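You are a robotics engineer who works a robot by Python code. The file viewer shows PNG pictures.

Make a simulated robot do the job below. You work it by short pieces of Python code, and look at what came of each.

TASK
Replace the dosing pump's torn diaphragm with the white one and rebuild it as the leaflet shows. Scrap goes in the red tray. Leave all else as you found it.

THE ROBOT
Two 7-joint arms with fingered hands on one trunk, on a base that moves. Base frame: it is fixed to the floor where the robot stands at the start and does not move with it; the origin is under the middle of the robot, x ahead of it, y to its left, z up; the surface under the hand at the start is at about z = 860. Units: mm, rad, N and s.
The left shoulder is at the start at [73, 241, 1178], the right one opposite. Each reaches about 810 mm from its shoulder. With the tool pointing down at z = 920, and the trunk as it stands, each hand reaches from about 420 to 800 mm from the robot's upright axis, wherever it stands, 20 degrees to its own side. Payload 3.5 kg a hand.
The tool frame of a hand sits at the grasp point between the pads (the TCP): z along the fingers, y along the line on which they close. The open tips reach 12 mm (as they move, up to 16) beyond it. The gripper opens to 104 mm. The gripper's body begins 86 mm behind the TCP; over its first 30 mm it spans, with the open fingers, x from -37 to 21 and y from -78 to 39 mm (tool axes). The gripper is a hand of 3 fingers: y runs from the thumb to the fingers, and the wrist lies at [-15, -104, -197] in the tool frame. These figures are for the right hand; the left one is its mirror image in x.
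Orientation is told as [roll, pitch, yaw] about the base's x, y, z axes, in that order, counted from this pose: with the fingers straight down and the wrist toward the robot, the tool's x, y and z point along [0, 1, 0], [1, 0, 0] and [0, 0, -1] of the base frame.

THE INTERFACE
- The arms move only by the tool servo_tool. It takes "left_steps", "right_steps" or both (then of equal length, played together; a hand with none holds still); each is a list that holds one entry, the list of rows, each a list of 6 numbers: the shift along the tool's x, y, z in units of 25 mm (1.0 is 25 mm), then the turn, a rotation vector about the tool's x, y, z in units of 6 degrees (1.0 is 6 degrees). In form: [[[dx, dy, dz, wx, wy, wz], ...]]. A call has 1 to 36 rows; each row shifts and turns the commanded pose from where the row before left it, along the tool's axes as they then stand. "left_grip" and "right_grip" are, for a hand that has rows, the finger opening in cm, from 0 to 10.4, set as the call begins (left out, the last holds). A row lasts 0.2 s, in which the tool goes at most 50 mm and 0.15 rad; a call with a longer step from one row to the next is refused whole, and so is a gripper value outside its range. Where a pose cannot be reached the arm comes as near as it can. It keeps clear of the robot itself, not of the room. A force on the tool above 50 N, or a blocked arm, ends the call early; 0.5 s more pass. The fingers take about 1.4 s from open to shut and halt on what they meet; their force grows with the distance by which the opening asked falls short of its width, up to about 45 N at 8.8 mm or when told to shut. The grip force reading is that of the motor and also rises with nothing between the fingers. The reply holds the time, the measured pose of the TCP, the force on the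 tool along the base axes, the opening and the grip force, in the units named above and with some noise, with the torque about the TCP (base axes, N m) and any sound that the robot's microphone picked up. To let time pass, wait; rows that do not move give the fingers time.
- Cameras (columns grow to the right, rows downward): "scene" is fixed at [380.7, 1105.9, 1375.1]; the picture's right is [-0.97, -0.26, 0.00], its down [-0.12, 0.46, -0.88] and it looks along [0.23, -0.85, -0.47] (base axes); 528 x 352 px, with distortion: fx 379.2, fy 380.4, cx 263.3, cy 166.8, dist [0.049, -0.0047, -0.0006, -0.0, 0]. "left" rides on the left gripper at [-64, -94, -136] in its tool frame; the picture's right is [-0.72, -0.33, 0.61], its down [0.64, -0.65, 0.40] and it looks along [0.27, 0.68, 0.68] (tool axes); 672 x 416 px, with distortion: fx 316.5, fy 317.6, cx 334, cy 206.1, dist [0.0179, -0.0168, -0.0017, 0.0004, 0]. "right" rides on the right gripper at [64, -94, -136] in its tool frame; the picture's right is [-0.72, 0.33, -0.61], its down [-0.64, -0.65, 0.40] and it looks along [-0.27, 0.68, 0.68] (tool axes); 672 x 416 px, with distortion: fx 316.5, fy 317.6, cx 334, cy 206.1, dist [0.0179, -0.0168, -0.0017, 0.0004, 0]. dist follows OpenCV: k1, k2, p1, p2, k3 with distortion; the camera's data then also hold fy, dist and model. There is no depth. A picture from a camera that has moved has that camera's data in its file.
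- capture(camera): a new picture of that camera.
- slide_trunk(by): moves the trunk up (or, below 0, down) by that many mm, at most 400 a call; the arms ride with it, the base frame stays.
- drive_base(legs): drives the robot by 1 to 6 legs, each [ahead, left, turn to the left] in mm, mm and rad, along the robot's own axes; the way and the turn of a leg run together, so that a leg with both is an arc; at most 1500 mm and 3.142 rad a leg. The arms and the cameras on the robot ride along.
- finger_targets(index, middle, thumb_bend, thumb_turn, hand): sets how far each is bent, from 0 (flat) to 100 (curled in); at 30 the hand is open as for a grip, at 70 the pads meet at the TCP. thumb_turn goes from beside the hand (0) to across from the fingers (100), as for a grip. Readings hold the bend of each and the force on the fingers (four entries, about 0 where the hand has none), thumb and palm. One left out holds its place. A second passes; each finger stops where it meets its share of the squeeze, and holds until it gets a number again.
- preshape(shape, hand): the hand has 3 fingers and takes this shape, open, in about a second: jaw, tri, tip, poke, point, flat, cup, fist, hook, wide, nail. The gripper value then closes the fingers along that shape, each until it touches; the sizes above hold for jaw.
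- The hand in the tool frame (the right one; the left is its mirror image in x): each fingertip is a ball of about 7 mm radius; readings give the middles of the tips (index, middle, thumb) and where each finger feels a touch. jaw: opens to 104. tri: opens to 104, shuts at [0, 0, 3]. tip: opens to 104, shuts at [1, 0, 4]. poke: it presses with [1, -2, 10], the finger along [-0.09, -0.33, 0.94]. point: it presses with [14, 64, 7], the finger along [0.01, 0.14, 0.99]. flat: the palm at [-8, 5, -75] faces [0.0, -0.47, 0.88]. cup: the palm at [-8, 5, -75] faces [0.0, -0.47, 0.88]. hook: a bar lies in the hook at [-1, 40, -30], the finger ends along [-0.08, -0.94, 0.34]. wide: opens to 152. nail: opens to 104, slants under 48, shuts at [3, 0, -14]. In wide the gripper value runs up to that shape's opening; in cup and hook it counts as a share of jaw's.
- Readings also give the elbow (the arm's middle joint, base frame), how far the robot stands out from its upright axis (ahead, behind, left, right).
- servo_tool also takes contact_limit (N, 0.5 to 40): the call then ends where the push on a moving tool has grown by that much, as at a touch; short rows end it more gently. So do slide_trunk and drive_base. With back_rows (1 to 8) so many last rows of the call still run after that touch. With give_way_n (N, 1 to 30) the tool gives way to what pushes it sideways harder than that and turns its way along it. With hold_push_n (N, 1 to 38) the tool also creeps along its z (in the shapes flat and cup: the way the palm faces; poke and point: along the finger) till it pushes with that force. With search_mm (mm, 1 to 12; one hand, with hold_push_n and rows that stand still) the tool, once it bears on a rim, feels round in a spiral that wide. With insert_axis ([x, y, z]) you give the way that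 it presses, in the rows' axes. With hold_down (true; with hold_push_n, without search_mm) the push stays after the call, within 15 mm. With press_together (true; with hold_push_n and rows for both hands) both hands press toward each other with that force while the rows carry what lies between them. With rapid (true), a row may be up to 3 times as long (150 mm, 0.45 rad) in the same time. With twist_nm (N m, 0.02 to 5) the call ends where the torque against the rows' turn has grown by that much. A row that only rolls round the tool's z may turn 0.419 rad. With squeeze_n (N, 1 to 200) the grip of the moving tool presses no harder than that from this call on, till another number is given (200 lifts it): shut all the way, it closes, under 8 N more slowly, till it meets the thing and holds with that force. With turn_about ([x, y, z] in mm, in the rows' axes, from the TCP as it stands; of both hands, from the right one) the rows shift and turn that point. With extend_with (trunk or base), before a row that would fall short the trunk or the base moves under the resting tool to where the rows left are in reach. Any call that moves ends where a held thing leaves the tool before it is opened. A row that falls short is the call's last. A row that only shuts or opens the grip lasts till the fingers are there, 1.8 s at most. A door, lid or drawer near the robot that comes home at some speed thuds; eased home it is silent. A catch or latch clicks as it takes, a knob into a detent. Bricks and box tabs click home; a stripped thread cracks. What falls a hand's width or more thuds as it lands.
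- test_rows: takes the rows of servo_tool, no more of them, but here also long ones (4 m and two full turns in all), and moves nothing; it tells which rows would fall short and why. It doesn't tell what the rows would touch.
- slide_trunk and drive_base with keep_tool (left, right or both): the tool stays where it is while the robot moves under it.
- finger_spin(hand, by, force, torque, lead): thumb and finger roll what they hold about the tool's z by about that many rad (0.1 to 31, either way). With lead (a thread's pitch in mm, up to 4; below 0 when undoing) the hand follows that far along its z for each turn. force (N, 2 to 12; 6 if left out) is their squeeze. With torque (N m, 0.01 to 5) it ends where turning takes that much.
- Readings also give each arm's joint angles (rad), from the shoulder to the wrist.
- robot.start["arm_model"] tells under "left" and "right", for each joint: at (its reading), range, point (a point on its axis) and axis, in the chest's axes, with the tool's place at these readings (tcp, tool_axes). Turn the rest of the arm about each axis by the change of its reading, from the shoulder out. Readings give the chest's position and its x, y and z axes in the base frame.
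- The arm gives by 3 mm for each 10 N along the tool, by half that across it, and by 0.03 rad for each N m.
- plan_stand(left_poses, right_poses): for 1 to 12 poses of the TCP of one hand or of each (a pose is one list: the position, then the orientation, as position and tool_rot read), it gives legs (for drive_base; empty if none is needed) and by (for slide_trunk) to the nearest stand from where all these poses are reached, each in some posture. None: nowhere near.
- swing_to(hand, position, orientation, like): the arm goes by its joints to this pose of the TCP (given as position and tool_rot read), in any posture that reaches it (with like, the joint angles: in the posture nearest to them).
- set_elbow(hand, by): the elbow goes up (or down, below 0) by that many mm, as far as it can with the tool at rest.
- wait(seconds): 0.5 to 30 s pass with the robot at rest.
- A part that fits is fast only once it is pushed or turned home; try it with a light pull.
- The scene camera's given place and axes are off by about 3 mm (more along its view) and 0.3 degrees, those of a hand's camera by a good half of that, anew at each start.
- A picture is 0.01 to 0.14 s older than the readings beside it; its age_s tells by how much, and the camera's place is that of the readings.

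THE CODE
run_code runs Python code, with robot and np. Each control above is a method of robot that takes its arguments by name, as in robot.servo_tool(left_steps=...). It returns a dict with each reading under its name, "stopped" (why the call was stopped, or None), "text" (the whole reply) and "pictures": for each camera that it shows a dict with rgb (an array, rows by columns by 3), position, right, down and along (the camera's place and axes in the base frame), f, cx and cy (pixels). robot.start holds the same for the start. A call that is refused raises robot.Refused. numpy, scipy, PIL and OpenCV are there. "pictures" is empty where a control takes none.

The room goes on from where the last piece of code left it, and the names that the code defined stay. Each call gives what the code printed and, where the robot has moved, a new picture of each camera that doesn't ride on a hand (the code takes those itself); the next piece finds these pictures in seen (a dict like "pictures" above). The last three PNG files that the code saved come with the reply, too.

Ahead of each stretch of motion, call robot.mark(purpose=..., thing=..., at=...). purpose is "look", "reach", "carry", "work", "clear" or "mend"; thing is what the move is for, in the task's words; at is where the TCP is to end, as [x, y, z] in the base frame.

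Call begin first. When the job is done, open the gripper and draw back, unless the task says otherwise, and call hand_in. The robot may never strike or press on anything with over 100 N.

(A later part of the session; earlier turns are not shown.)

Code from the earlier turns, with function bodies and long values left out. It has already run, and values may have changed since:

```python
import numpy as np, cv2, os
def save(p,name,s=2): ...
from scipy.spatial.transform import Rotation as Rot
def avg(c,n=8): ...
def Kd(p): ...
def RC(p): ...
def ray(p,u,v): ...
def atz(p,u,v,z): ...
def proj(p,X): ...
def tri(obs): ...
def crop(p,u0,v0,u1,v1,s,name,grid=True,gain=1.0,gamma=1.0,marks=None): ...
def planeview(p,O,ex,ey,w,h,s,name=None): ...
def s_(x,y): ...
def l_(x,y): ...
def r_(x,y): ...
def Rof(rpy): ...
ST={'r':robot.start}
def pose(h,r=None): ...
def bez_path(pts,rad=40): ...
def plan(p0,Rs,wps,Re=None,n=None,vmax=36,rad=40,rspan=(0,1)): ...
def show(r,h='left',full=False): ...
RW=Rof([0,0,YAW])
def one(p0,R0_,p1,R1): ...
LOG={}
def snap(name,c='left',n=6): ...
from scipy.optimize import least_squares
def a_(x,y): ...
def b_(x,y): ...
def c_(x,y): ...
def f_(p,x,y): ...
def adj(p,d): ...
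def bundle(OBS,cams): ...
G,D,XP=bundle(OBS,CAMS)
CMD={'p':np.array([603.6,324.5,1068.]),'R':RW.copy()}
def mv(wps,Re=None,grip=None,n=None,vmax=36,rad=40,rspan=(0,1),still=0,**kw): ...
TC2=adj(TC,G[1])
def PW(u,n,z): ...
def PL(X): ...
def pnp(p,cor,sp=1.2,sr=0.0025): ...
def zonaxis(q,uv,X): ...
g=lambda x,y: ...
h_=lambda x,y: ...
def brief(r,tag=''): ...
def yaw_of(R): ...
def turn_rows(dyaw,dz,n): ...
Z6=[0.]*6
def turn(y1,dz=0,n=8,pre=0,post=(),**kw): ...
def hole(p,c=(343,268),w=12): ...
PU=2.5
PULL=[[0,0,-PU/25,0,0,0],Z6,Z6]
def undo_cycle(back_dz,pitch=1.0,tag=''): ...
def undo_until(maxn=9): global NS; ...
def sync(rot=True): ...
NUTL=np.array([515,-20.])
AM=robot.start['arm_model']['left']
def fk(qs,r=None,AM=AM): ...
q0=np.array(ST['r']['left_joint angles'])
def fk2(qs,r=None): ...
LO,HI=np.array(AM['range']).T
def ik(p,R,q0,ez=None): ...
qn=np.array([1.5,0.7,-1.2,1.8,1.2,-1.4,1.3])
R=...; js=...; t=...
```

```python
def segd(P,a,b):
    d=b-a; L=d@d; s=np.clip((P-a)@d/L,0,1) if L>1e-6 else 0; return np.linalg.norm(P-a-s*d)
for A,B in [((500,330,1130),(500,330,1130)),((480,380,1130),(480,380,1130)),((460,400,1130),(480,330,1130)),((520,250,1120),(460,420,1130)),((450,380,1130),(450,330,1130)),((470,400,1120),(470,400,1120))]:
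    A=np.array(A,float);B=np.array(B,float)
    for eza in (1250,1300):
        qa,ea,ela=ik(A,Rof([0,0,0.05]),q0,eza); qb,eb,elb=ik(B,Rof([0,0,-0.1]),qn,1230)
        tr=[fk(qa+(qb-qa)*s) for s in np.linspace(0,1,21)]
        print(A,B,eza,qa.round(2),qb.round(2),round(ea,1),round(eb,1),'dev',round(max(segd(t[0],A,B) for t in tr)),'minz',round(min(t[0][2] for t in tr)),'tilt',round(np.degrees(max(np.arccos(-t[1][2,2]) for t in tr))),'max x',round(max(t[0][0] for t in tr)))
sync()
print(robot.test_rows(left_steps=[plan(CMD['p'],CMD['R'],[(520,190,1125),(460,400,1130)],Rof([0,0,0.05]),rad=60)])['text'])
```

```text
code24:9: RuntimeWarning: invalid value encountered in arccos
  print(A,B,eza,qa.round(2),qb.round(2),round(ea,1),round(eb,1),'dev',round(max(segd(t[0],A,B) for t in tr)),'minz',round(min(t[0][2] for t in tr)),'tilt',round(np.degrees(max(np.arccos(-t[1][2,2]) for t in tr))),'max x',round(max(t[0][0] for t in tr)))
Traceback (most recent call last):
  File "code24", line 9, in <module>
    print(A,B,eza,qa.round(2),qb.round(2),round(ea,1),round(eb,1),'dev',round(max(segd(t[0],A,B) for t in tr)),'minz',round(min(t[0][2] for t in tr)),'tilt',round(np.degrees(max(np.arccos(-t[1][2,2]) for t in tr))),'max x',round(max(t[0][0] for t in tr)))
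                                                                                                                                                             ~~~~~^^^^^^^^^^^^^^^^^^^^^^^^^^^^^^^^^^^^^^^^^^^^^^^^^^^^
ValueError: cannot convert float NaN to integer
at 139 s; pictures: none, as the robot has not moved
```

```python
for A,B in [((500,330,1130),(500,330,1130)),((480,380,1130),(480,380,1130)),((460,400,1130),(480,330,1130)),((520,250,1120),(460,420,1130)),((450,380,1130),(450,330,1130)),((470,400,1120),(470,400,1120))]:
    A=np.array(A,float);B=np.array(B,float)
    for eza in (1250,1300):
        qa,ea,ela=ik(A,Rof([0,0,0.05]),q0,eza); qb,eb,elb=ik(B,Rof([0,0,-0.1]),qn,1230)
        tr=[fk(qa+(qb-qa)*s) for s in np.linspace(0,1,21)]
        print(A,B,eza,qa.round(2),qb.round(2),round(ea,1),round(eb,1),'dev',round(max(segd(t[0],A,B) for t in tr)),'minz',round(min(t[0][2] for t in tr)),'tilt',round(np.degrees(max(np.arccos(min(1,-t[1][2,2])) for t in tr))),'max x',round(max(t[0][0] for t in tr)))
sync()
print(robot.test_rows(left_steps=[plan(CMD['p'],CMD['R'],[(520,190,1125),(460,400,1130)],Rof([0,0,0.05]),rad=60)])['text'])
```

```text
[ 500.  330. 1130.] [ 500.  330. 1130.] 1250 [-0.84  1.94  1.39  1.97  1.43 -1.38  0.83] [ 2.11  1.23 -1.53  1.94  1.47 -1.38  0.63] 0.0 0.0 dev 138 minz 1096 tilt 12 max x 500
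[ 500.  330. 1130.] [ 500.  330. 1130.] 1300 [-0.41  2.03  0.84  1.97  1.55 -1.17  0.85] [ 2.11  1.23 -1.53  1.94  1.47 -1.38  0.63] 0.0 0.0 dev 134 minz 1094 tilt 14 max x 500
[ 480.  380. 1130.] [ 480.  380. 1130.] 1250 [-0.5   1.82  1.03  1.97  1.5  -1.31  0.69] [ 2.38  1.36 -1.82  1.93  1.55 -1.33  0.49] 0.0 0.0 dev 77 minz 1101 tilt 10 max x 480
[ 480.  380. 1130.] [ 480.  380. 1130.] 1300 [-0.08  1.97  0.48  1.97  1.62 -1.1   0.69] [ 2.38  1.36 -1.82  1.93  1.55 -1.33  0.49] 0.0 0.0 dev 87 minz 1096 tilt 12 max x 480
[ 460.  400. 1130.] [ 480.  330. 1130.] 1250 [-0.13  1.78  0.66  2.    1.54 -1.29  0.63] [ 2.17  1.28 -1.58  2.02  1.48 -1.38  0.66] 0.0 0.0 dev 36 minz 1099 tilt 11 max x 480
[ 460.  400. 1130.] [ 480.  330. 1130.] 1300 [ 0.16  1.95  0.24  2.    1.67 -1.08  0.62] [ 2.17  1.28 -1.58  2.02  1.48 -1.38  0.66] 0.0 0.0 dev 46 minz 1094 tilt 13 max x 480
[ 520.  250. 1120.] [ 460.  420. 1130.] 1250 [-1.05  2.16  1.58  1.97  1.33 -1.45  1.04] [ 2.95  1.44 -2.4   1.91  1.62 -1.29  0.35] 0.0 0.0 dev 107 minz 1099 tilt 12 max x 520
[ 520.  250. 1120.] [ 460.  420. 1130.] 1300 [-0.72  2.2   1.16  1.97  1.44 -1.25  1.08] [ 2.95  1.44 -2.4   1.91  1.62 -1.29  0.35] 0.0 0.0 dev 104 minz 1095 tilt 13 max x 520
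[ 450.  380. 1130.] [ 450.  330. 1130.] 1250 [-0.16  1.78  0.71  2.08  1.53 -1.32  0.71] [ 2.32  1.35 -1.7   2.12  1.52 -1.39  0.69] 0.0 0.0 dev 35 minz 1107 tilt 10 max x 450
[ 450.  380. 1130.] [ 450.  330. 1130.] 1300 [ 0.16  1.95  0.27  2.08  1.64 -1.11  0.7 ] [ 2.32  1.35 -1.7   2.12  1.52 -1.39  0.69] 0.0 0.0 dev 47 minz 1102 tilt 13 max x 450
[ 470.  400. 1120.] [ 470.  400. 1120.] 1250 [-0.22  1.79  0.7   1.99  1.52 -1.25  0.63] [ 2.69  1.41 -2.17  1.94  1.57 -1.27  0.43] 0.0 0.0 dev 53 minz 1092 tilt 9 max x 471
[ 470.  400. 1120.] [ 470.  400. 1120.] 1300 [ 0.09  1.96  0.27  1.99  1.64 -1.04  0.63] [ 2.69  1.41 -2.17  1.94  1.57 -1.27  0.43] 0.0 0.0 dev 73 minz 1083 tilt 13 max x 470
every row is in reach
left fingertips at the last pose, as now bent (base frame): [[479.0, 398.0, 1127.0], [457.0, 406.0, 1190.0], [442.0, 396.0, 1129.0]]
at 139 s; pictures: scene
```

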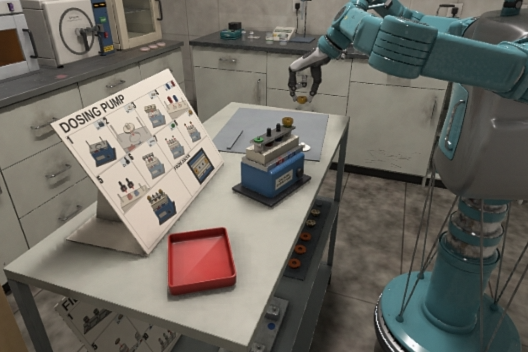

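```python
robot.mark(purpose='mend',thing='left thumb nut: arm posture that reaches the mat',at=[500,310,1120])
sync()
mv([(525,185,1118),(495,350,1120)],Rof([0,0,0.0]),rad=60)
qb,eb,elb=ik(np.array([500,310,1120.]),Rof([0,0,-0.15]),qn,1215); qa=np.array(ST['r']['left_joint angles'])
tr=np.array([fk(qa+(qb-qa)*s)[0] for s in np.linspace(0,1,11)]); print(qa,qb.round(2),tr.round())
if tr[:,2].min()>1070:
    r=show(robot.swing_to(hand='left',position=[500,310,1120],orientation=[0,0,-0.15],like=[float(x) for x in qb]))
    print(r['left_joint angles'],r['left_elbow'])
    sync()
    wp=[(515,90,1050),(*NUTL,950),(*NUTL,884)]
    print(robot.test_rows(left_steps=[plan(CMD['p'],CMD['R'],wp,RW,rad=[90,50],vmax=38)])['text'])
    p=snap('M2'); save(p,'a.png',2)
```

```text
t 141.4 stopped: None | pos [494.0, 347.9, 1119.5] rot [0.0, 0.001, 0.001] F [-0.6, 0.4, -0.7] T [0.04, 0.02, 0.03] gap 26.0 gf 9.1 ff [7.1, 0.0, 0.0, 0.1, 7.1, 0.1]
   > left_touch: [[0.0, 15.5, 3.1], -, [-1.1, -12.2, 2.6]]
   > left joints allow a turn about the tool's z of: [2.269, -1.92]
   cmd [ 495.  350. 1120.] err [-1.  -2.1 -0.5]
[-0.764  1.874  1.279  1.979  1.461 -1.314  0.728] [ 1.93  1.2  -1.35  1.97  1.43 -1.4   0.64] [[ 494.  348. 1121.]
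 [ 481.  391. 1127.]
 [ 468.  423. 1126.]
 [ 457.  441. 1118.]
 [ 453.  444. 1106.]
 [ 456.  434. 1095.]
 [ 465.  412. 1088.]
 [ 476.  383. 1088.]
 [ 486.  353. 1094.]
 [ 495.  327. 1105.]
 [ 500.  310. 1120.]]
Traceback (most recent call last):
  File "code26", line 8, in <module>
    r=show(robot.swing_to(hand='left',position=[500,310,1120],orientation=[0,0,-0.15],like=[float(x) for x in qb]))
           ~~~~~~~~~~~~~~^^^^^^^^^^^^^^^^^^^^^^^^^^^^^^^^^^^^^^^^^^^^^^^^^^^^^^^^^^^^^^^^^^^^^^^^^^^^^^^^^^^^^^^^^
Refused: it found no way there; nothing moved
at 141 s; pictures: scene
```

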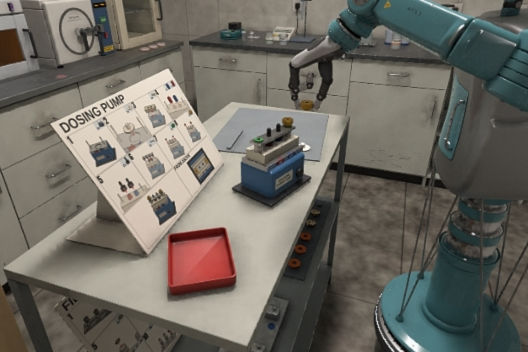

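```python
qa=np.array(ST['r']['left_joint angles']); A=pose('left')[0]; done=False
for B,y,ez in [((490,350,1130),0,1200),((480,380,1130),0,1200),((470,400,1130),0,1170),((460,420,1140),0,1150),((470,400,1150),0,1200),((450,440,1130),0,1130)]:
    B=np.array(B,float); qb,eb,elb=ik(B,Rof([0,0,y]),qn,ez)
    tr=np.array([fk(qa+(qb-qa)*s)[0] for s in np.linspace(0,1,21)])
    print(B,qb.round(2),round(eb,1),'minz',tr[:,2].min().round(),'dev',round(max(segd(t,A,B) for t in tr)))
    if tr[:,2].min()<1070 or eb>1: continue
    try:
        robot.mark(purpose='mend',thing='left thumb nut: arm posture that reaches the mat',at=list(B))
        r=show(robot.swing_to(hand='left',position=list(B),orientation=[0,0,y],like=[float(x) for x in qb])); done=True
        print(r['left_joint angles'],r['left_elbow']); break
    except robot.Refused as e: print('  refused',e)
```

```text
[ 490.  350. 1130.] [ 1.78  1.26 -1.13  1.97  1.37 -1.53  0.68] 0.0 minz 1099.0 dev 114
  refused it found no way there; nothing moved
[ 480.  380. 1130.] [ 1.81  1.34 -1.16  1.96  1.41 -1.5   0.6 ] 0.0 minz 1107.0 dev 85
  refused it found no way there; nothing moved
[ 470.  400. 1130.] [ 1.35  1.33 -0.62  1.96  1.36 -1.61  0.52] 0.0 minz 1115.0 dev 71
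t 145.7 stopped: None | pos [471.6, 400.3, 1129.2] rot [-0.004, -0.005, 0.001] F [-0.8, -0.5, 0.1] T [0.0, -0.03, -0.05] gap 25.8 gf 9.5 ff [6.9, 0.0, 0.0, 0.0, 6.8, 0.0]
   > left_touch: [[0.8, 13.8, 3.2], -, [-1.4, -12.9, 2.6]]
[0.089, 1.934, 0.312, 1.962, 1.682, -1.077, 0.548] [103.9, 519.1, 1291.5]
at 146 s; pictures: scene
```

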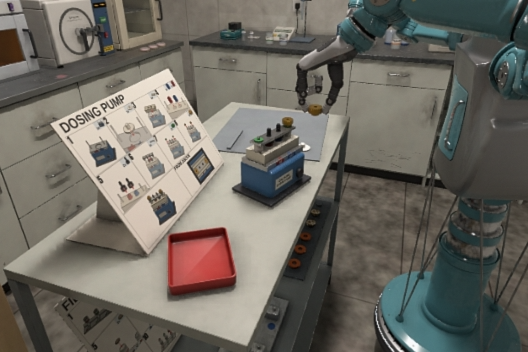

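```python
sync(); qa=np.array(ST['r']['left_joint angles'])
def pole_pose(x,z,y,q1=0.1):
    R=Rof([0,0,y])
    def res(v):
        q=np.r_[q1,1.571,v[:5]]; t,Rq,js=fk(q); return np.r_[t-[x,v[5],z],200*Rot.from_matrix(R.T@Rq).as_rotvec()]
    s=least_squares(res,np.r_[qa[2:],440]); return s.x.round(2),round(s.cost,2)
for x,z,y in [(470,1120,0),(470,1080,0),(450,1100,0),(430,1100,0),(470,1100,0.3),(470,1100,-0.3)]: print(x,z,y,pole_pose(x,z,y))
for via in [[(420,430,1040),(410,250,1050)],[(380,430,1030),(390,220,1040)],[(440,460,990),(420,250,1020)],[(350,400,1050),(400,200,1050)],[(450,480,960),(420,260,980)]]:
    wp=via+[(500,40,1000),(*NUTL,940),(*NUTL,884)]
    t=robot.test_rows(left_steps=[plan(CMD['p'],CMD['R'],wp,RW,rad=30,n=36)])['text']; print(via,t.split('\n')[0][:260])
```

```text
470 1120 0 (array([  0.49,   1.67,   1.54,  -1.33,   0.11, 527.61]), np.float64(60.26))
470 1080 0 (array([  0.37,   1.67,   1.54,  -1.25,   0.11, 527.58]), np.float64(0.43))
450 1100 0 (array([  0.46,   1.94,   1.48,  -1.35,   0.38, 453.26]), np.float64(0.0))
430 1100 0 (array([  0.49,   2.13,   1.46,  -1.4 ,   0.57, 405.03]), np.float64(0.0))
470 1100 0.3 (array([  0.43,   1.67,   1.36,  -1.33,   0.39, 559.05]), np.float64(16.41))
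470 1100 -0.3 (array([  0.42,   1.67,   1.72,  -1.27,  -0.18, 497.58]), np.float64(63.35))
[(420, 430, 1040), (410, 250, 1050)] every row is in reach
[(380, 430, 1030), (390, 220, 1040)] left hand would fall short: row 16, 17 (row 16: joint 4 at its end (1 is at the shoulder); short by 19.0 mm and 0.017 rad; another posture of the arm reaches the last pose; with extend_with the robot looks for a place from which the rows are in reach)
[(440, 460, 990), (420, 250, 1020)] every row is in reach
[(350, 400, 1050), (400, 200, 1050)] left hand would fall short: row 14, 15, 26, 27, 28, 29, 30, 31, 33 (row 14: joint 4 at its end (1 is at the shoulder); short by 9.0 mm and 0.0 rad; another posture of the arm reaches the last pose; with extend_with the robot looks for a place from which the ro
[(450, 480, 960), (420, 260, 980)] every row is in reach
at 146 s; pictures: scene
```

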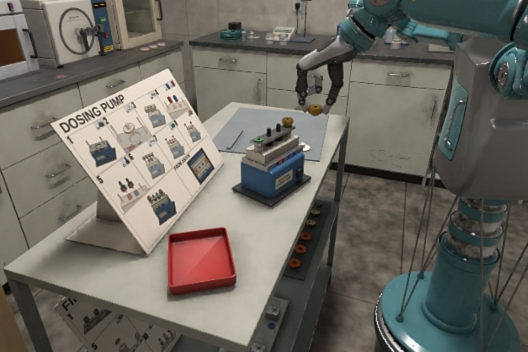

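```python
def reach_ok(wps,Re=None,**k):
    t=robot.test_rows(left_steps=[plan(CMD['p'],CMD['R'],wps,Re,**k)])['text'].split('\n')[0]
    if 'every row is in reach' not in t: print('TEST:',t); return False
    return True
wp=[(420,430,1040),(410,250,1050),(500,40,1000),(*NUTL,940),(*NUTL,884)]
robot.mark(purpose='carry',thing='left thumb nut to the mat',at=[*NUTL,874])
assert reach_ok(wp,RW,rad=30,n=36)
r=mv(wp,RW,rad=30,n=36); print(r['left_joint angles'],r['left_elbow'],r['chest position'])
p=snap('M3'); save(p,'a.png',2)
```

```text
t 153.0 stopped: None | pos [513.0, -20.1, 883.5] rot [0.002, 0.007, -0.417] F [-0.5, 0.3, -0.3] T [-0.02, 0.01, 0.02] gap 25.1 gf 9.5 ff [6.5, 0.1, 0.0, 0.1, 6.5, 0.0]
   > left_touch: [[0.0, 14.5, 2.7], -, [-0.4, -13.3, 2.8]]
   > left joints allow a turn about the tool's z of: [2.094, -1.92]
   cmd [515. -20. 884.] err [-2.  -0.1 -0.5]
[1.112, 0.251, -1.171, 1.742, 0.527, -1.429, 0.836] [326.0, 286.9, 1016.5] [52.4, 0.7, 1180.4]
at 153 s; pictures: scene, a.png
```

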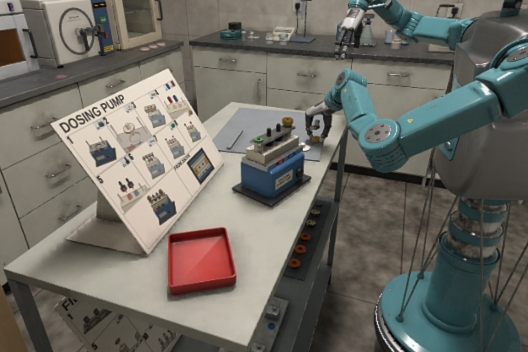

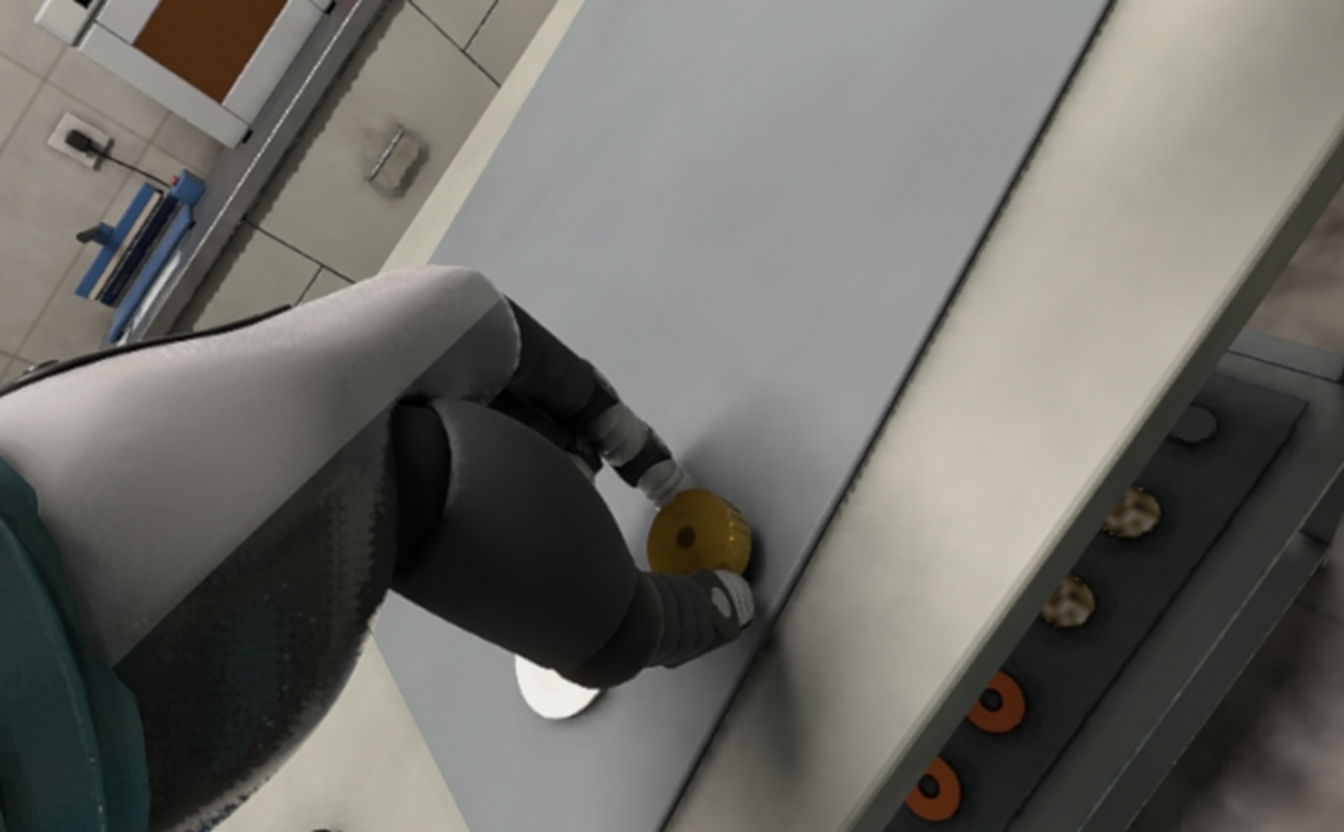

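```python
def down(d,lim=2.5,step=2.0,**kw):
    n=int(np.ceil(d/step)); rows=[[0,0,d/n/25,0,0,0]]*n
    r=show(robot.servo_tool(left_steps=[rows],contact_limit=lim,**kw))
    if r['stopped']: CMD['p']=np.array([CMD['p'][0],CMD['p'][1],r['left_position'][2]])
    else: CMD['p']=CMD['p']-[0,0,d]
    return r
down(16)
p=snap('M4'); crop(p,290,200,430,350,6,'a.png',gamma=0.8)
```

```text
t 154.5 stopped: stopped in row 5 (left hand): the force on the tool changed by as much as was asked; the commanded pose now lies on the row's line, as far along as the tool got | pos [512.2, -19.5, 879.3] rot [0.003, 0.007, -0.419] F [-0.1, 0.1, 1.2] T [0.0, 0.02, 0.01] gap 25.2 gf 9.2 ff [7.1, 0.0, 0.0, 0.0, 7.1, 0.0]
   > left_touch: [[-0.2, 14.0, 3.7], -, [-1.2, -12.6, 3.0]]
   > left joints allow a turn about the tool's z of: [2.094, -1.047]
   > stopped in row 5 (left hand): the force on the tool changed by as much as was asked; the commanded pose now lies on the row's line, as far along as the tool got
at 154 s; pictures: scene, a.png
```

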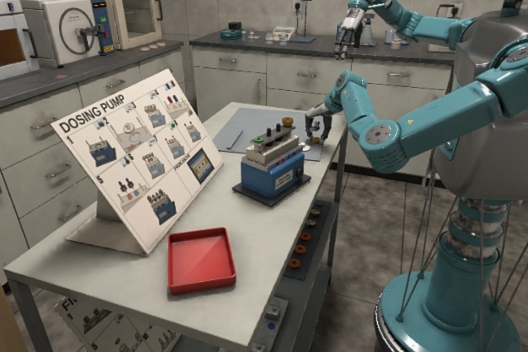

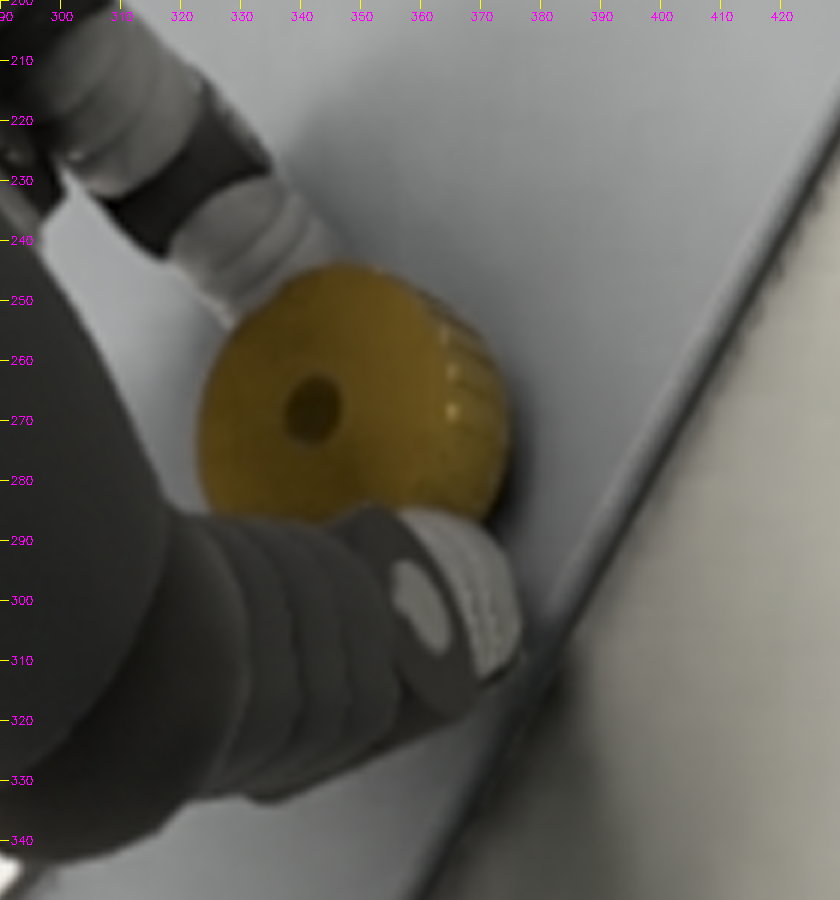

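```python
REC={'nutL':(np.array(ST['r']['left_position']),CMD['p'].copy())}
robot.mark(purpose='clear',thing='left thumb nut on the mat',at=[513,-20,905])
brief(robot.servo_tool(left_steps=[[Z6]],left_grip=4.2),'open')
p=snap('nutL_mat'); print(hole(p))
CMD['p']=np.array([512.7,-19.8,878.5])
robot.mark(purpose='reach',thing='right thumb nut of the dosing pump',at=[561.5,216.8,1028])
YA,YB=-1.35,0.62
wp=[(513,-18,945),(535,100,1075),(561.5,216.8,1085),(561.5,216.8,1052)]
k=dict(rad=[35,70,28],rspan=(0.1,0.92),vmax=40)
assert reach_ok(wp,Rof([0,0,YA]),**k)
r=mv(wp,Rof([0,0,YA]),still=1,**k); print(r['left_joint angles'],r['left_elbow'])
p=snap('N1'); save(p,'a.png',2); print(proj(adj(p,G[1]),XP['nutR']))
```

```text
open t 155.7 None [512.2, -19.5, 878.9] [0.005, 0.006, -0.419] Fm [-0.07, 0.08, 0.5] T [0.02, -0.01, 0.01] gap 40.2 ff 0.0 0.1
[341.6 268.2]
t 159.1 stopped: None | pos [561.4, 217.3, 1052.8] rot [-0.004, 0.004, -1.354] F [0.2, 0.2, -0.3] T [0.01, 0.03, 0.04] gap 42.4 gf 0.1 ff [0.1, 0.0, 0.1, 0.0, 0.0, 0.0]
   > left joints allow a turn about the tool's z of: [0.873, -3.665]
   cmd [ 561.5  216.8 1052. ] err [-0.1  0.5  0.8]
[1.391, 0.625, -0.7, 1.318, 1.581, -1.677, -0.75] [321.8, 399.3, 1119.6]
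[[367.3281 281.4559]]
at 159 s; pictures: scene, a.png
```

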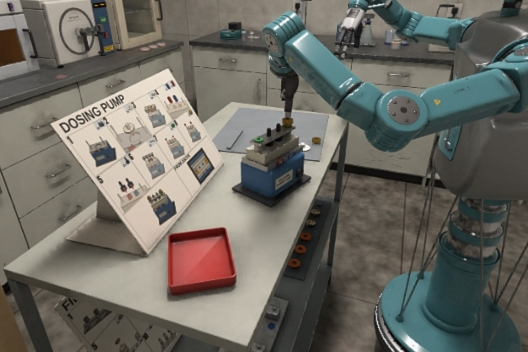

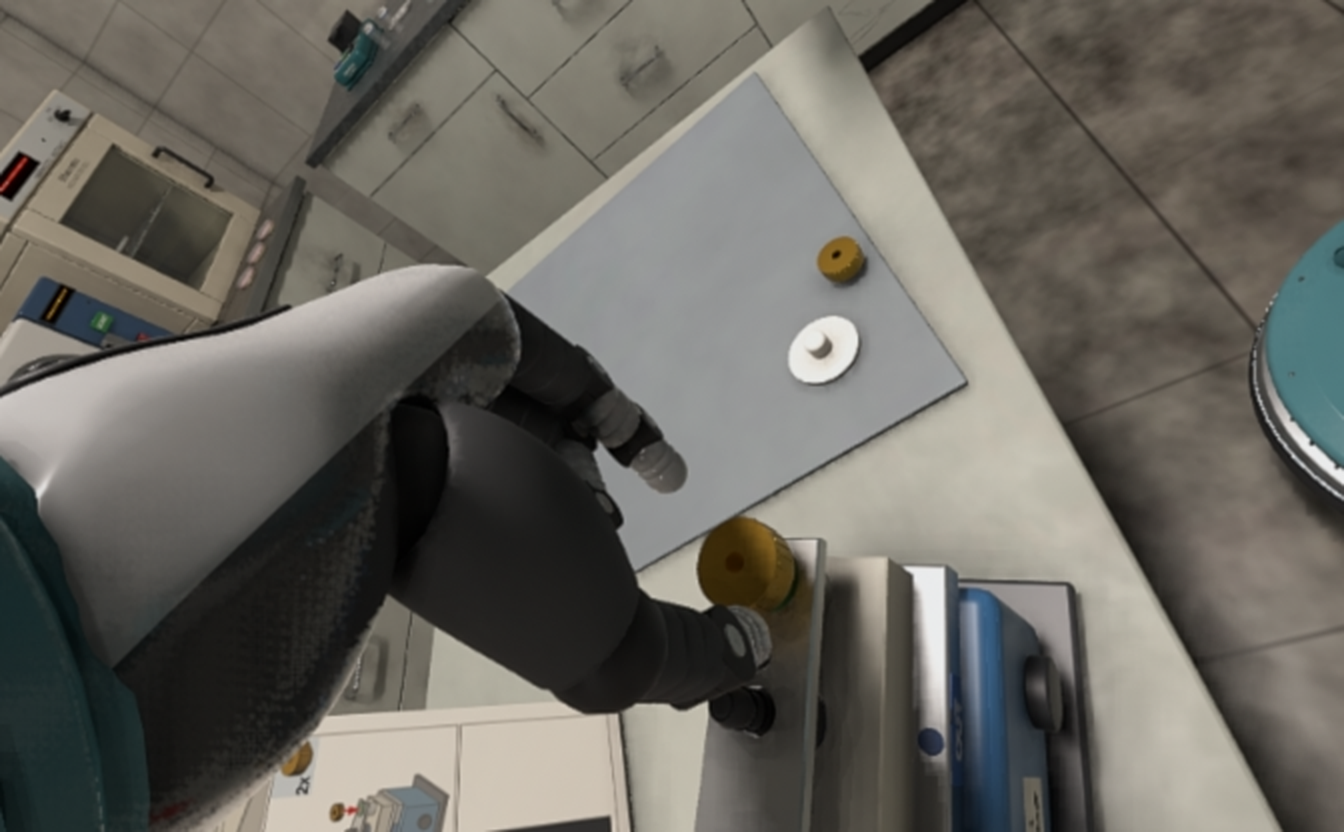

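```python
mv([(561.5,216.8,1027.5)],n=4,still=1)
p=snap('N2'); print(hole(p))
robot.mark(purpose='work',thing='right thumb nut: unscrew',at=[561.5,216.8,1035])
brief(robot.servo_tool(left_steps=[[Z6]],left_grip=0,squeeze_n=12),'shut')
r=brief(robot.servo_tool(left_steps=[turn_rows(0.5,0.08,6)],twist_nm=0.1),'break')
p=snap('N3'); print(hole(p)); crop(p,290,200,430,350,6,'a.png',gamma=0.8)
```

```text
t 160.3 stopped: None | pos [560.9, 216.9, 1029.8] rot [-0.005, 0.004, -1.354] F [-0.4, 0.8, -0.1] T [0.01, 0.01, 0.02] gap 42.4 gf 0.0 ff [0.0, 0.1, 0.0, 0.1, 0.0, 0.0]
   > left joints allow a turn about the tool's z of: [0.873, -3.84]
   cmd [ 561.5  216.8 1027.5] err [-0.6  0.1  2.3]
[342.  270.9]
shut t 161.6 None [561.0, 216.7, 1029.9] [-0.005, 0.004, -1.352] Fm [-0.01, -0.12, 0.12] T [0.01, -0.02, 0.03] gap 22.8 ff 9.9 9.5
break t 163.2 None [561.4, 216.7, 1029.9] [0.001, 0.006, -0.853] Fm None T [0.01, 0.02, -0.03] gap 22.1 ff 11.0 11.7
[342.  270.9]
at 163 s; pictures: scene, a.png
```

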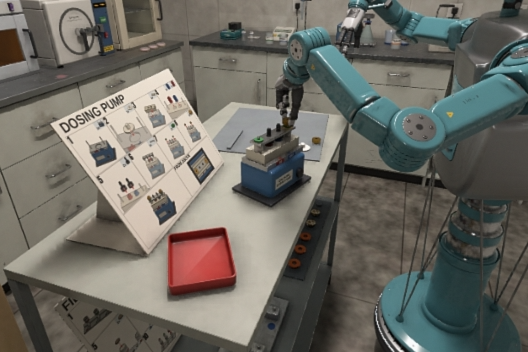

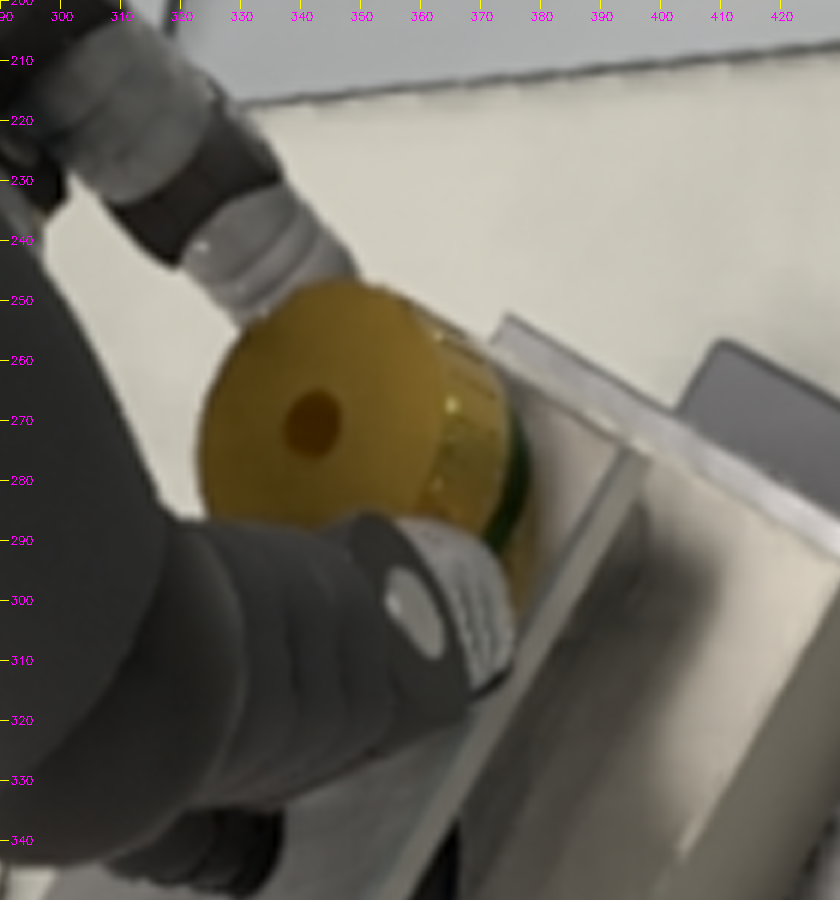

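```python
CMD['R']=Rof([0,0,-0.85]); 
t=robot.test_rows(left_steps=[turn_rows(YB+0.85,0.2,6)])['text']; print(t); assert 'every row' in t
r=brief(turn(YB,0.25,6,post=[Z6,Z6],squeeze_n=9),'turn'); print(r['left_joint angles'],r['left_elbow'])
p=snap('N4',n=2); print(hole(p))
def cyc(back_dz,pull,tag):
    brief(turn(YA,back_dz,8,pre=1,left_grip=3.9),'back')
    r=brief(turn(YB,(YB-YA)/2/np.pi,8,pre=1,post=(PULL if pull else [Z6,Z6]),left_grip=0,squeeze_n=9),'turn')
    p=snap(tag,n=2); hh=hole(p); print('    hole',hh,r['left_joint angles'])
    return r,hh
for i in range(2):
    r,hh=cyc(0.0,False,'V%d'%i)
    if r['stopped']: break
crop(LOG['V1'],290,200,430,350,6,'a.png',gamma=0.8)
```

```text
every row is in reach
left fingertips at the last pose, as now bent (base frame): [[576.0, 226.0, 1024.0], [554.0, 222.0, 1087.0], [545.0, 206.0, 1025.0]]
turn t 164.8 None [561.8, 216.2, 1028.8] [0.004, 0.0, 0.623] Fm [3.28, -0.07, 0.71] T [-0.01, -0.01, -0.02] gap 20.7 ff 10.0 7.8
[1.443, 0.586, -1.049, 1.803, 0.71, -1.998, 1.45] [328.8, 387.5, 1122.4]
[342.1 269.6]
back t 168.0 None [560.5, 216.4, 1029.9] [-0.001, 0.001, -1.352] Fm None T [0.01, -0.02, 0.0] gap 40.4 ff 0.0 0.0
turn t 171.3 None [562.9, 216.1, 1028.2] [0.005, 0.001, 0.621] Fm [1.84, -0.11, -0.26] T [0.01, -0.03, -0.01] gap 23.9 ff 9.1 7.4
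    hole [342.7 269.4] [1.545, 0.63, -1.185, 1.801, 0.815, -1.927, 1.525]
back t 174.6 None [562.2, 217.0, 1028.7] [-0.002, -0.002, -1.355] Fm None T [0.0, -0.01, -0.01] gap 39.6 ff 0.1 0.1
turn t 177.7 None [562.8, 217.5, 1028.4] [0.002, -0.001, 0.621] Fm [2.56, 0.61, 1.0] T [-0.03, -0.02, -0.01] gap 23.9 ff 10.3 7.5
    hole [342.7 269.6] [1.609, 0.651, -1.276, 1.806, 0.867, -1.878, 1.569]
at 178 s; pictures: scene, a.png
```

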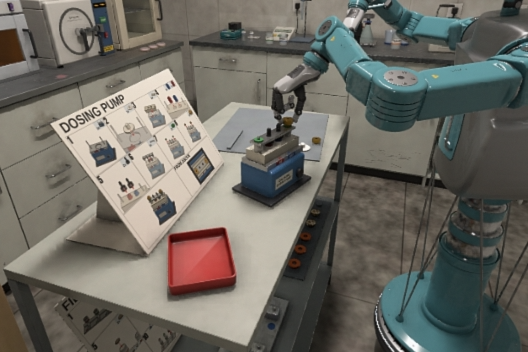

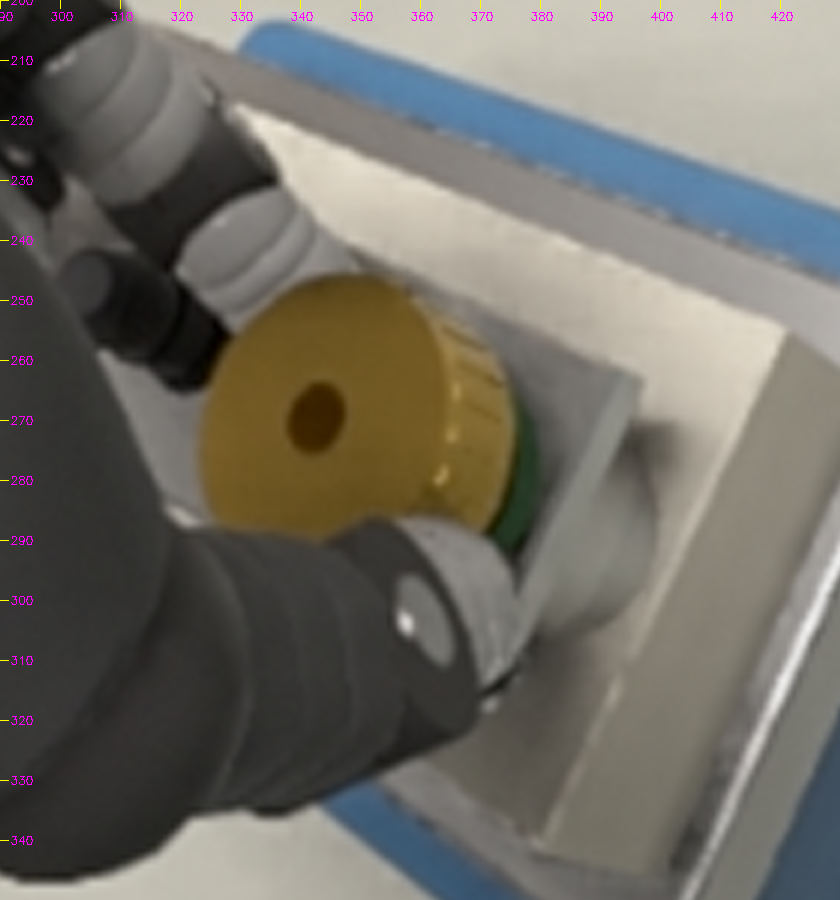

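```python
nst=3; pulled=False
for i in range(13):
    pull=nst>=11
    dz=float(np.clip((342.8-hh[0])*0.6,-0.6,0.9))+(-PU+0.6 if pulled else 0)
    r,hh=cyc(dz,pull,'V%d'%nst); nst+=1; pulled=pull
    if r['stopped'] or hh is None or abs(hh[0]-343)>4 or abs(hh[1]-269)>3.5: print('check'); break
    if pull and r['left_mean force'][2]>-1.8: print('free'); break
print(nst); crop(LOG['V%d'%(nst-1)],290,200,430,350,6,'a.png',gamma=0.8)
```

```text
back t 180.9 None [562.3, 216.4, 1028.2] [-0.005, 0.001, -1.351] Fm None T [0.0, -0.03, 0.0] gap 39.2 ff 0.1 0.0
turn t 184.6 None [563.0, 217.4, 1028.4] [0.004, 0.001, 0.619] Fm [1.59, 0.28, 0.73] T [0.01, 0.0, -0.01] gap 24.9 ff 4.8 3.1
    hole [342.  269.4] [1.637, 0.658, -1.309, 1.805, 0.894, -1.861, 1.581]
back t 188.0 None [562.6, 217.3, 1028.2] [-0.006, 0.002, -1.35] Fm None T [0.0, 0.0, -0.01] gap 38.8 ff 0.1 0.0
turn t 191.1 None [562.4, 217.6, 1028.1] [0.008, -0.002, 0.622] Fm [2.33, 0.24, 0.07] T [-0.02, 0.03, -0.01] gap 23.7 ff 9.2 7.2
    hole [342.4 268.6] [1.662, 0.658, -1.335, 1.805, 0.909, -1.859, 1.593]
back t 194.5 None [560.5, 217.9, 1029.9] [-0.001, 0.002, -1.35] Fm None T [0.02, -0.02, 0.01] gap 38.1 ff 0.1 0.0
turn t 197.7 None [562.7, 218.1, 1028.0] [0.002, -0.002, 0.62] Fm [2.64, 0.85, -0.12] T [0.06, -0.09, -0.02] gap 21.3 ff 10.3 7.8
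    hole [341.5 270.3] [1.667, 0.661, -1.351, 1.803, 0.915, -1.838, 1.6]
back t 200.7 None [561.5, 215.3, 1029.9] [-0.005, 0.001, -1.352] Fm None T [0.0, -0.04, 0.02] gap 39.7 ff 0.0 0.0
turn t 204.3 None [561.3, 216.6, 1029.4] [0.006, -0.003, 0.614] Fm [1.8, 0.4, 0.69] T [0.0, -0.01, 0.0] gap 23.9 ff 6.4 4.9
    hole [342.6 269.2] [1.681, 0.665, -1.363, 1.808, 0.923, -1.834, 1.6]
back t 207.3 None [562.6, 216.9, 1030.0] [-0.006, -0.001, -1.353] Fm None T [0.02, -0.01, -0.01] gap 39.1 ff 0.0 0.1
turn t 210.4 None [561.5, 217.5, 1030.3] [0.003, -0.002, 0.619] Fm [1.52, 0.37, 2.07] T [0.01, -0.01, -0.03] gap 19.8 ff 10.9 8.6
    hole [342.5 269.5] [1.703, 0.667, -1.389, 1.806, 0.941, -1.822, 1.616]
back t 213.7 None [561.1, 217.1, 1030.1] [-0.005, 0.005, -1.351] Fm None T [0.03, -0.03, -0.06] gap 39.7 ff 0.0 0.1
turn t 217.0 None [561.8, 215.5, 1031.0] [0.003, -0.001, 0.623] Fm [-0.13, -0.48, 0.4] T [-0.02, -0.01, -0.08] gap 24.8 ff 7.6 8.1
    hole [341.1 268.2] [1.731, 0.668, -1.417, 1.806, 0.963, -1.813, 1.63]
back t 220.2 None [561.3, 216.6, 1031.6] [-0.006, 0.002, -1.349] Fm None T [0.0, 0.05, -0.01] gap 38.9 ff 0.0 0.0
turn t 223.4 None [561.8, 217.0, 1031.7] [0.004, 0.0, 0.619] Fm [0.24, -0.14, 0.98] T [0.01, 0.03, -0.01] gap 22.7 ff 8.4 8.1
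    hole [342.8 269.4] [1.742, 0.67, -1.433, 1.803, 0.97, -1.799, 1.63]
back t 226.5 None [561.1, 216.9, 1031.6] [-0.005, 0.0, -1.349] Fm None T [0.0, -0.02, -0.01] gap 38.7 ff 0.0 0.0
turn t 229.9 None [562.7, 217.2, 1030.5] [0.008, 0.001, 0.622] Fm [1.59, -0.29, -0.06] T [0.03, -0.03, -0.02] gap 23.7 ff 8.6 7.8
    hole [341.9 270. ] [1.775, 0.67, -1.475, 1.799, 0.995, -1.782, 1.644]
back t 233.2 None [562.2, 217.4, 1032.0] [-0.004, -0.001, -1.351] Fm None T [0.02, -0.02, 0.01] gap 38.5 ff 0.0 0.0
turn t 236.5 None [563.2, 217.6, 1032.9] [0.005, -0.001, 0.619] Fm [-0.06, 1.22, -2.66] T [0.01, -0.01, 0.01] gap 21.3 ff 8.4 8.2
    hole [343.1 270.7] [1.77, 0.672, -1.478, 1.801, 0.99, -1.773, 1.644]
back t 239.8 None [560.9, 216.4, 1031.8] [-0.006, 0.0, -1.352] Fm None T [-0.01, 0.0, 0.01] gap 39.3 ff 0.1 0.1
turn t 243.0 None [562.0, 217.8, 1032.2] [0.012, 0.002, 0.617] Fm [-0.39, -1.28, -3.09] T [0.0, -0.02, -0.01] gap 24.9 ff 7.1 7.8
    hole [343.6 269.3] [1.815, 0.674, -1.522, 1.799, 1.026, -1.758, 1.655]
back t 247.0 None [561.0, 216.3, 1032.7] [-0.006, 0.001, -1.351] Fm None T [-0.01, -0.02, -0.04] gap 39.2 ff 0.1 0.0
turn t 250.2 None [561.6, 217.5, 1034.3] [0.002, 0.004, 0.621] Fm [0.16, 0.36, -0.72] T [0.02, 0.0, 0.01] gap 23.3 ff 8.2 8.3
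    hole [342.1 268.8] [1.801, 0.674, -1.515, 1.798, 1.018, -1.754, 1.658]
free
14
at 250 s; pictures: scene, a.png
```

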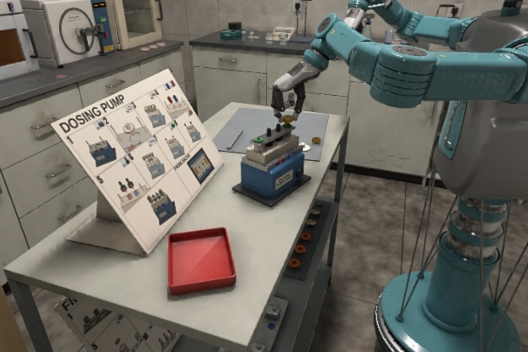

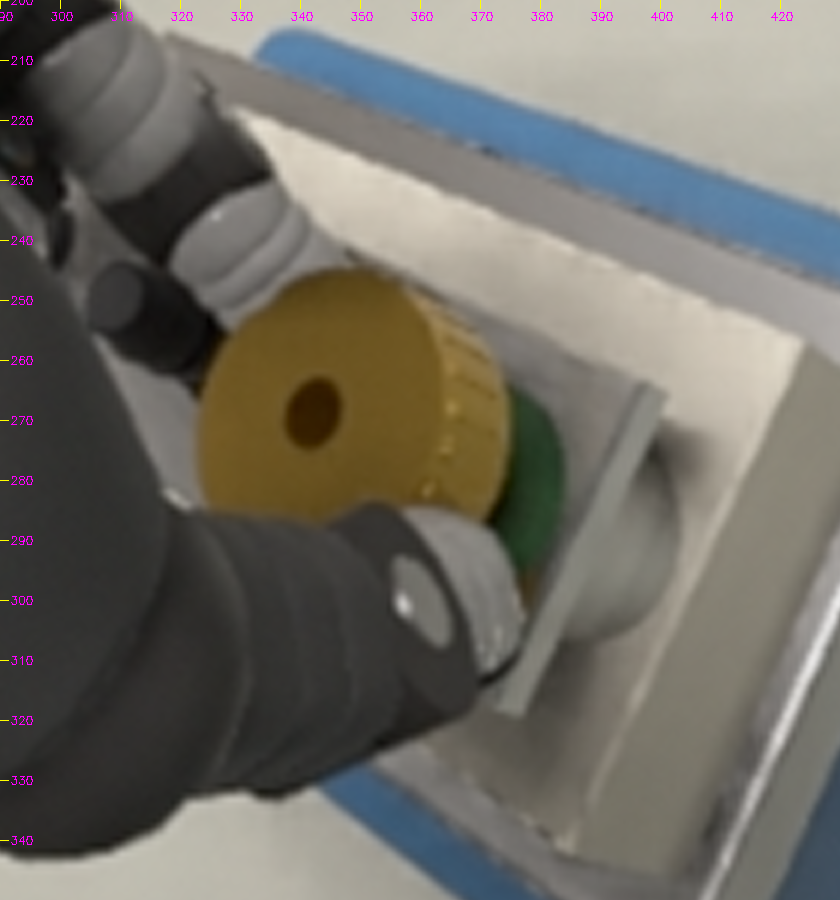

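```python
NUTR=np.array([514,-62.])
sync(); CMD['p']=np.array([561.8,217.2,1034.3])
robot.mark(purpose='carry',thing='right thumb nut to the mat',at=[*NUTR,878])
wp=[(561.8,217.2,1075),(535,80,1040),(*NUTR,940),(*NUTR,886)]
k=dict(rad=[22,70,45],rspan=(0.08,0.85),vmax=38)
assert reach_ok(wp,RW,**k)
r=mv(wp,RW,**k); print(r['left_joint angles'],r['left_elbow'])
down(14)
p=snap('M5'); crop(p,290,200,430,350,6,'a.png',gamma=0.8)
```

```text
t 253.6 stopped: None | pos [512.5, -61.0, 886.1] rot [0.006, 0.005, -0.417] F [0.1, -0.1, -0.9] T [0.0, 0.0, 0.01] gap 23.3 gf 9.2 ff [8.2, 0.1, 0.0, 0.0, 8.0, 0.1]
   > left_touch: [[-0.4, 14.4, 3.3], -, [-0.6, -12.7, 2.5]]
   > left joints allow a turn about the tool's z of: [1.745, -1.222]
   cmd [514. -62. 886.] err [-1.5  1.   0.1]
[1.562, 0.175, -1.695, 1.634, 0.796, -1.164, 1.234] [370.5, 260.7, 1125.9]
t 255.2 stopped: stopped in row 5 (left hand): the force on the tool changed by as much as was asked; the commanded pose now lies on the row's line, as far along as the tool got | pos [514.2, -62.6, 878.4] rot [0.006, 0.004, -0.417] F [-0.3, 0.3, 0.5] T [-0.02, -0.01, 0.0] gap 23.3 gf 9.2 ff [8.2, 0.0, 0.1, 0.0, 8.3, 0.1]
   > left_touch: [[-0.2, 14.5, 3.4], -, [-1.2, -13.5, 3.2]]
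   > left joints allow a turn about the tool's z of: [1.745, -1.396]
   > stopped in row 5 (left hand): the force on the tool changed by as much as was asked; the commanded pose now lies on the row's line, as far along as the tool got
at 255 s; pictures: scene, a.png
```

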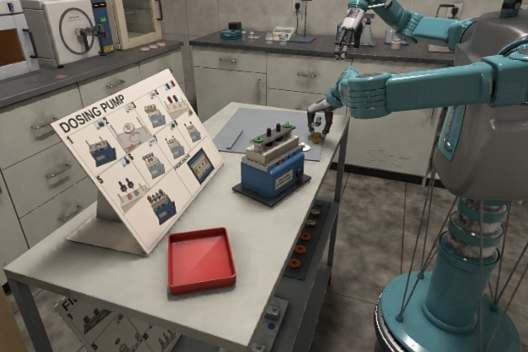

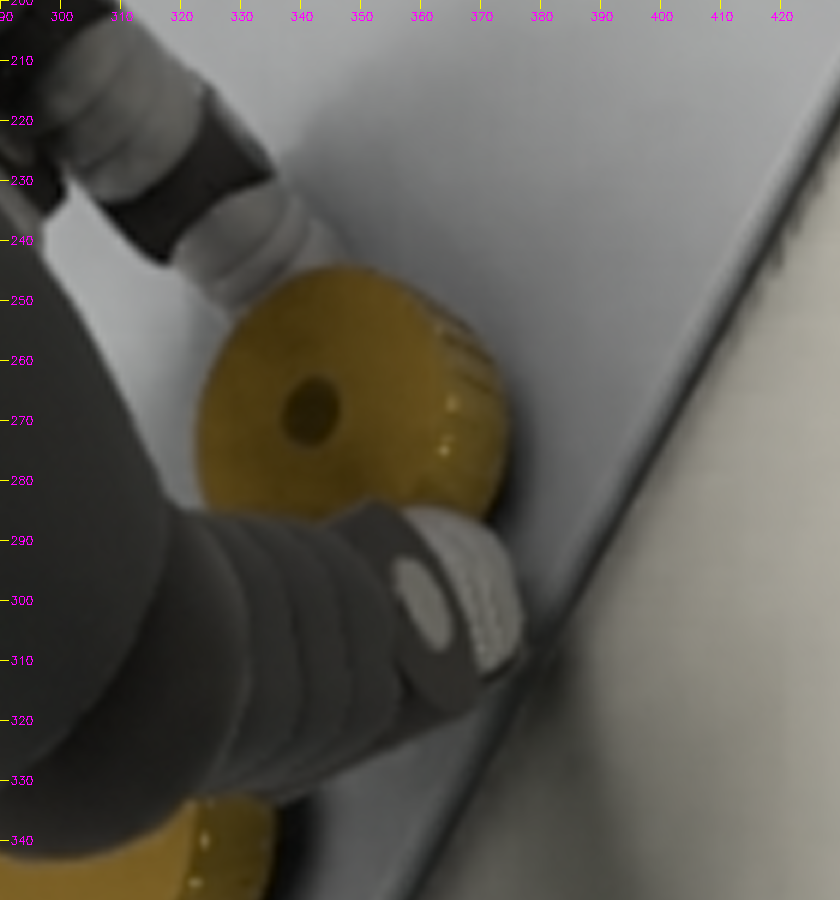

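```python
REC['nutR']=(np.array(ST['r']['left_position']),CMD['p'].copy())
robot.mark(purpose='clear',thing='right thumb nut on the mat',at=[514,-62,905])
brief(robot.preshape(shape='nail',hand='left'),'nail')
p=snap('nutR_mat'); print(hole(p))
CMD['p']=np.array([513.3,-61.8,878.3]); CMD['R']=Rof([0.005,0.005,-0.417])
robot.mark(purpose='reach',thing='right green washer',at=[561.5,216.8,1012])
wp=[(514,-58,935),(535,90,1065),(561.5,216.8,1075),(561.5,216.8,1042)]
k=dict(rad=[35,70,26],rspan=(0.1,0.92),vmax=40)
assert reach_ok(wp,RW,**k)
r=mv(wp,RW,still=1,grip=3.2,**k); print(r['left_joint angles'],r['left_fingertips'])
p=snap('W1'); t,R=pose('left'); tips=t+np.array(ST['r']['left_fingertips'])@R.T
crop(p,290,190,450,350,6,'a.png',gamma=0.8,marks=proj(TC2,ST['r']['left_fingertips'])); save(p,'b.png',2)
q=snap('RW1','right'); crop(q,320,10,410,100,10,'c.png',gamma=0.8)
```

```text
nail t 256.1 None [514.2, -62.5, 878.1] [0.006, 0.004, -0.417] Fm None T [0.01, -0.04, -0.02] gap 95.2 ff 0.0 0.0
[341.1 268.2]
t 260.3 stopped: None | pos [562.2, 218.3, 1041.8] rot [-0.002, -0.003, -0.416] F [0.4, 0.0, 0.4] T [0.02, 0.02, 0.02] gap 31.8 gf 0.0 ff [0.1, 0.1, 0.0, 0.0, 0.0, 0.0]
   > left joints allow a turn about the tool's z of: [1.92, -2.793]
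   cmd [ 561.5  216.8 1042. ] err [ 0.7  1.5 -0.2]
[1.778, 0.941, -1.435, 1.812, 1.349, -1.159, 0.503] [[-2.1, 23.5, -13.2], [9.2, -2.4, -47.5], [-2.3, -24.3, -14.1]]
at 260 s; pictures: scene, a.png, b.png, c.png
```

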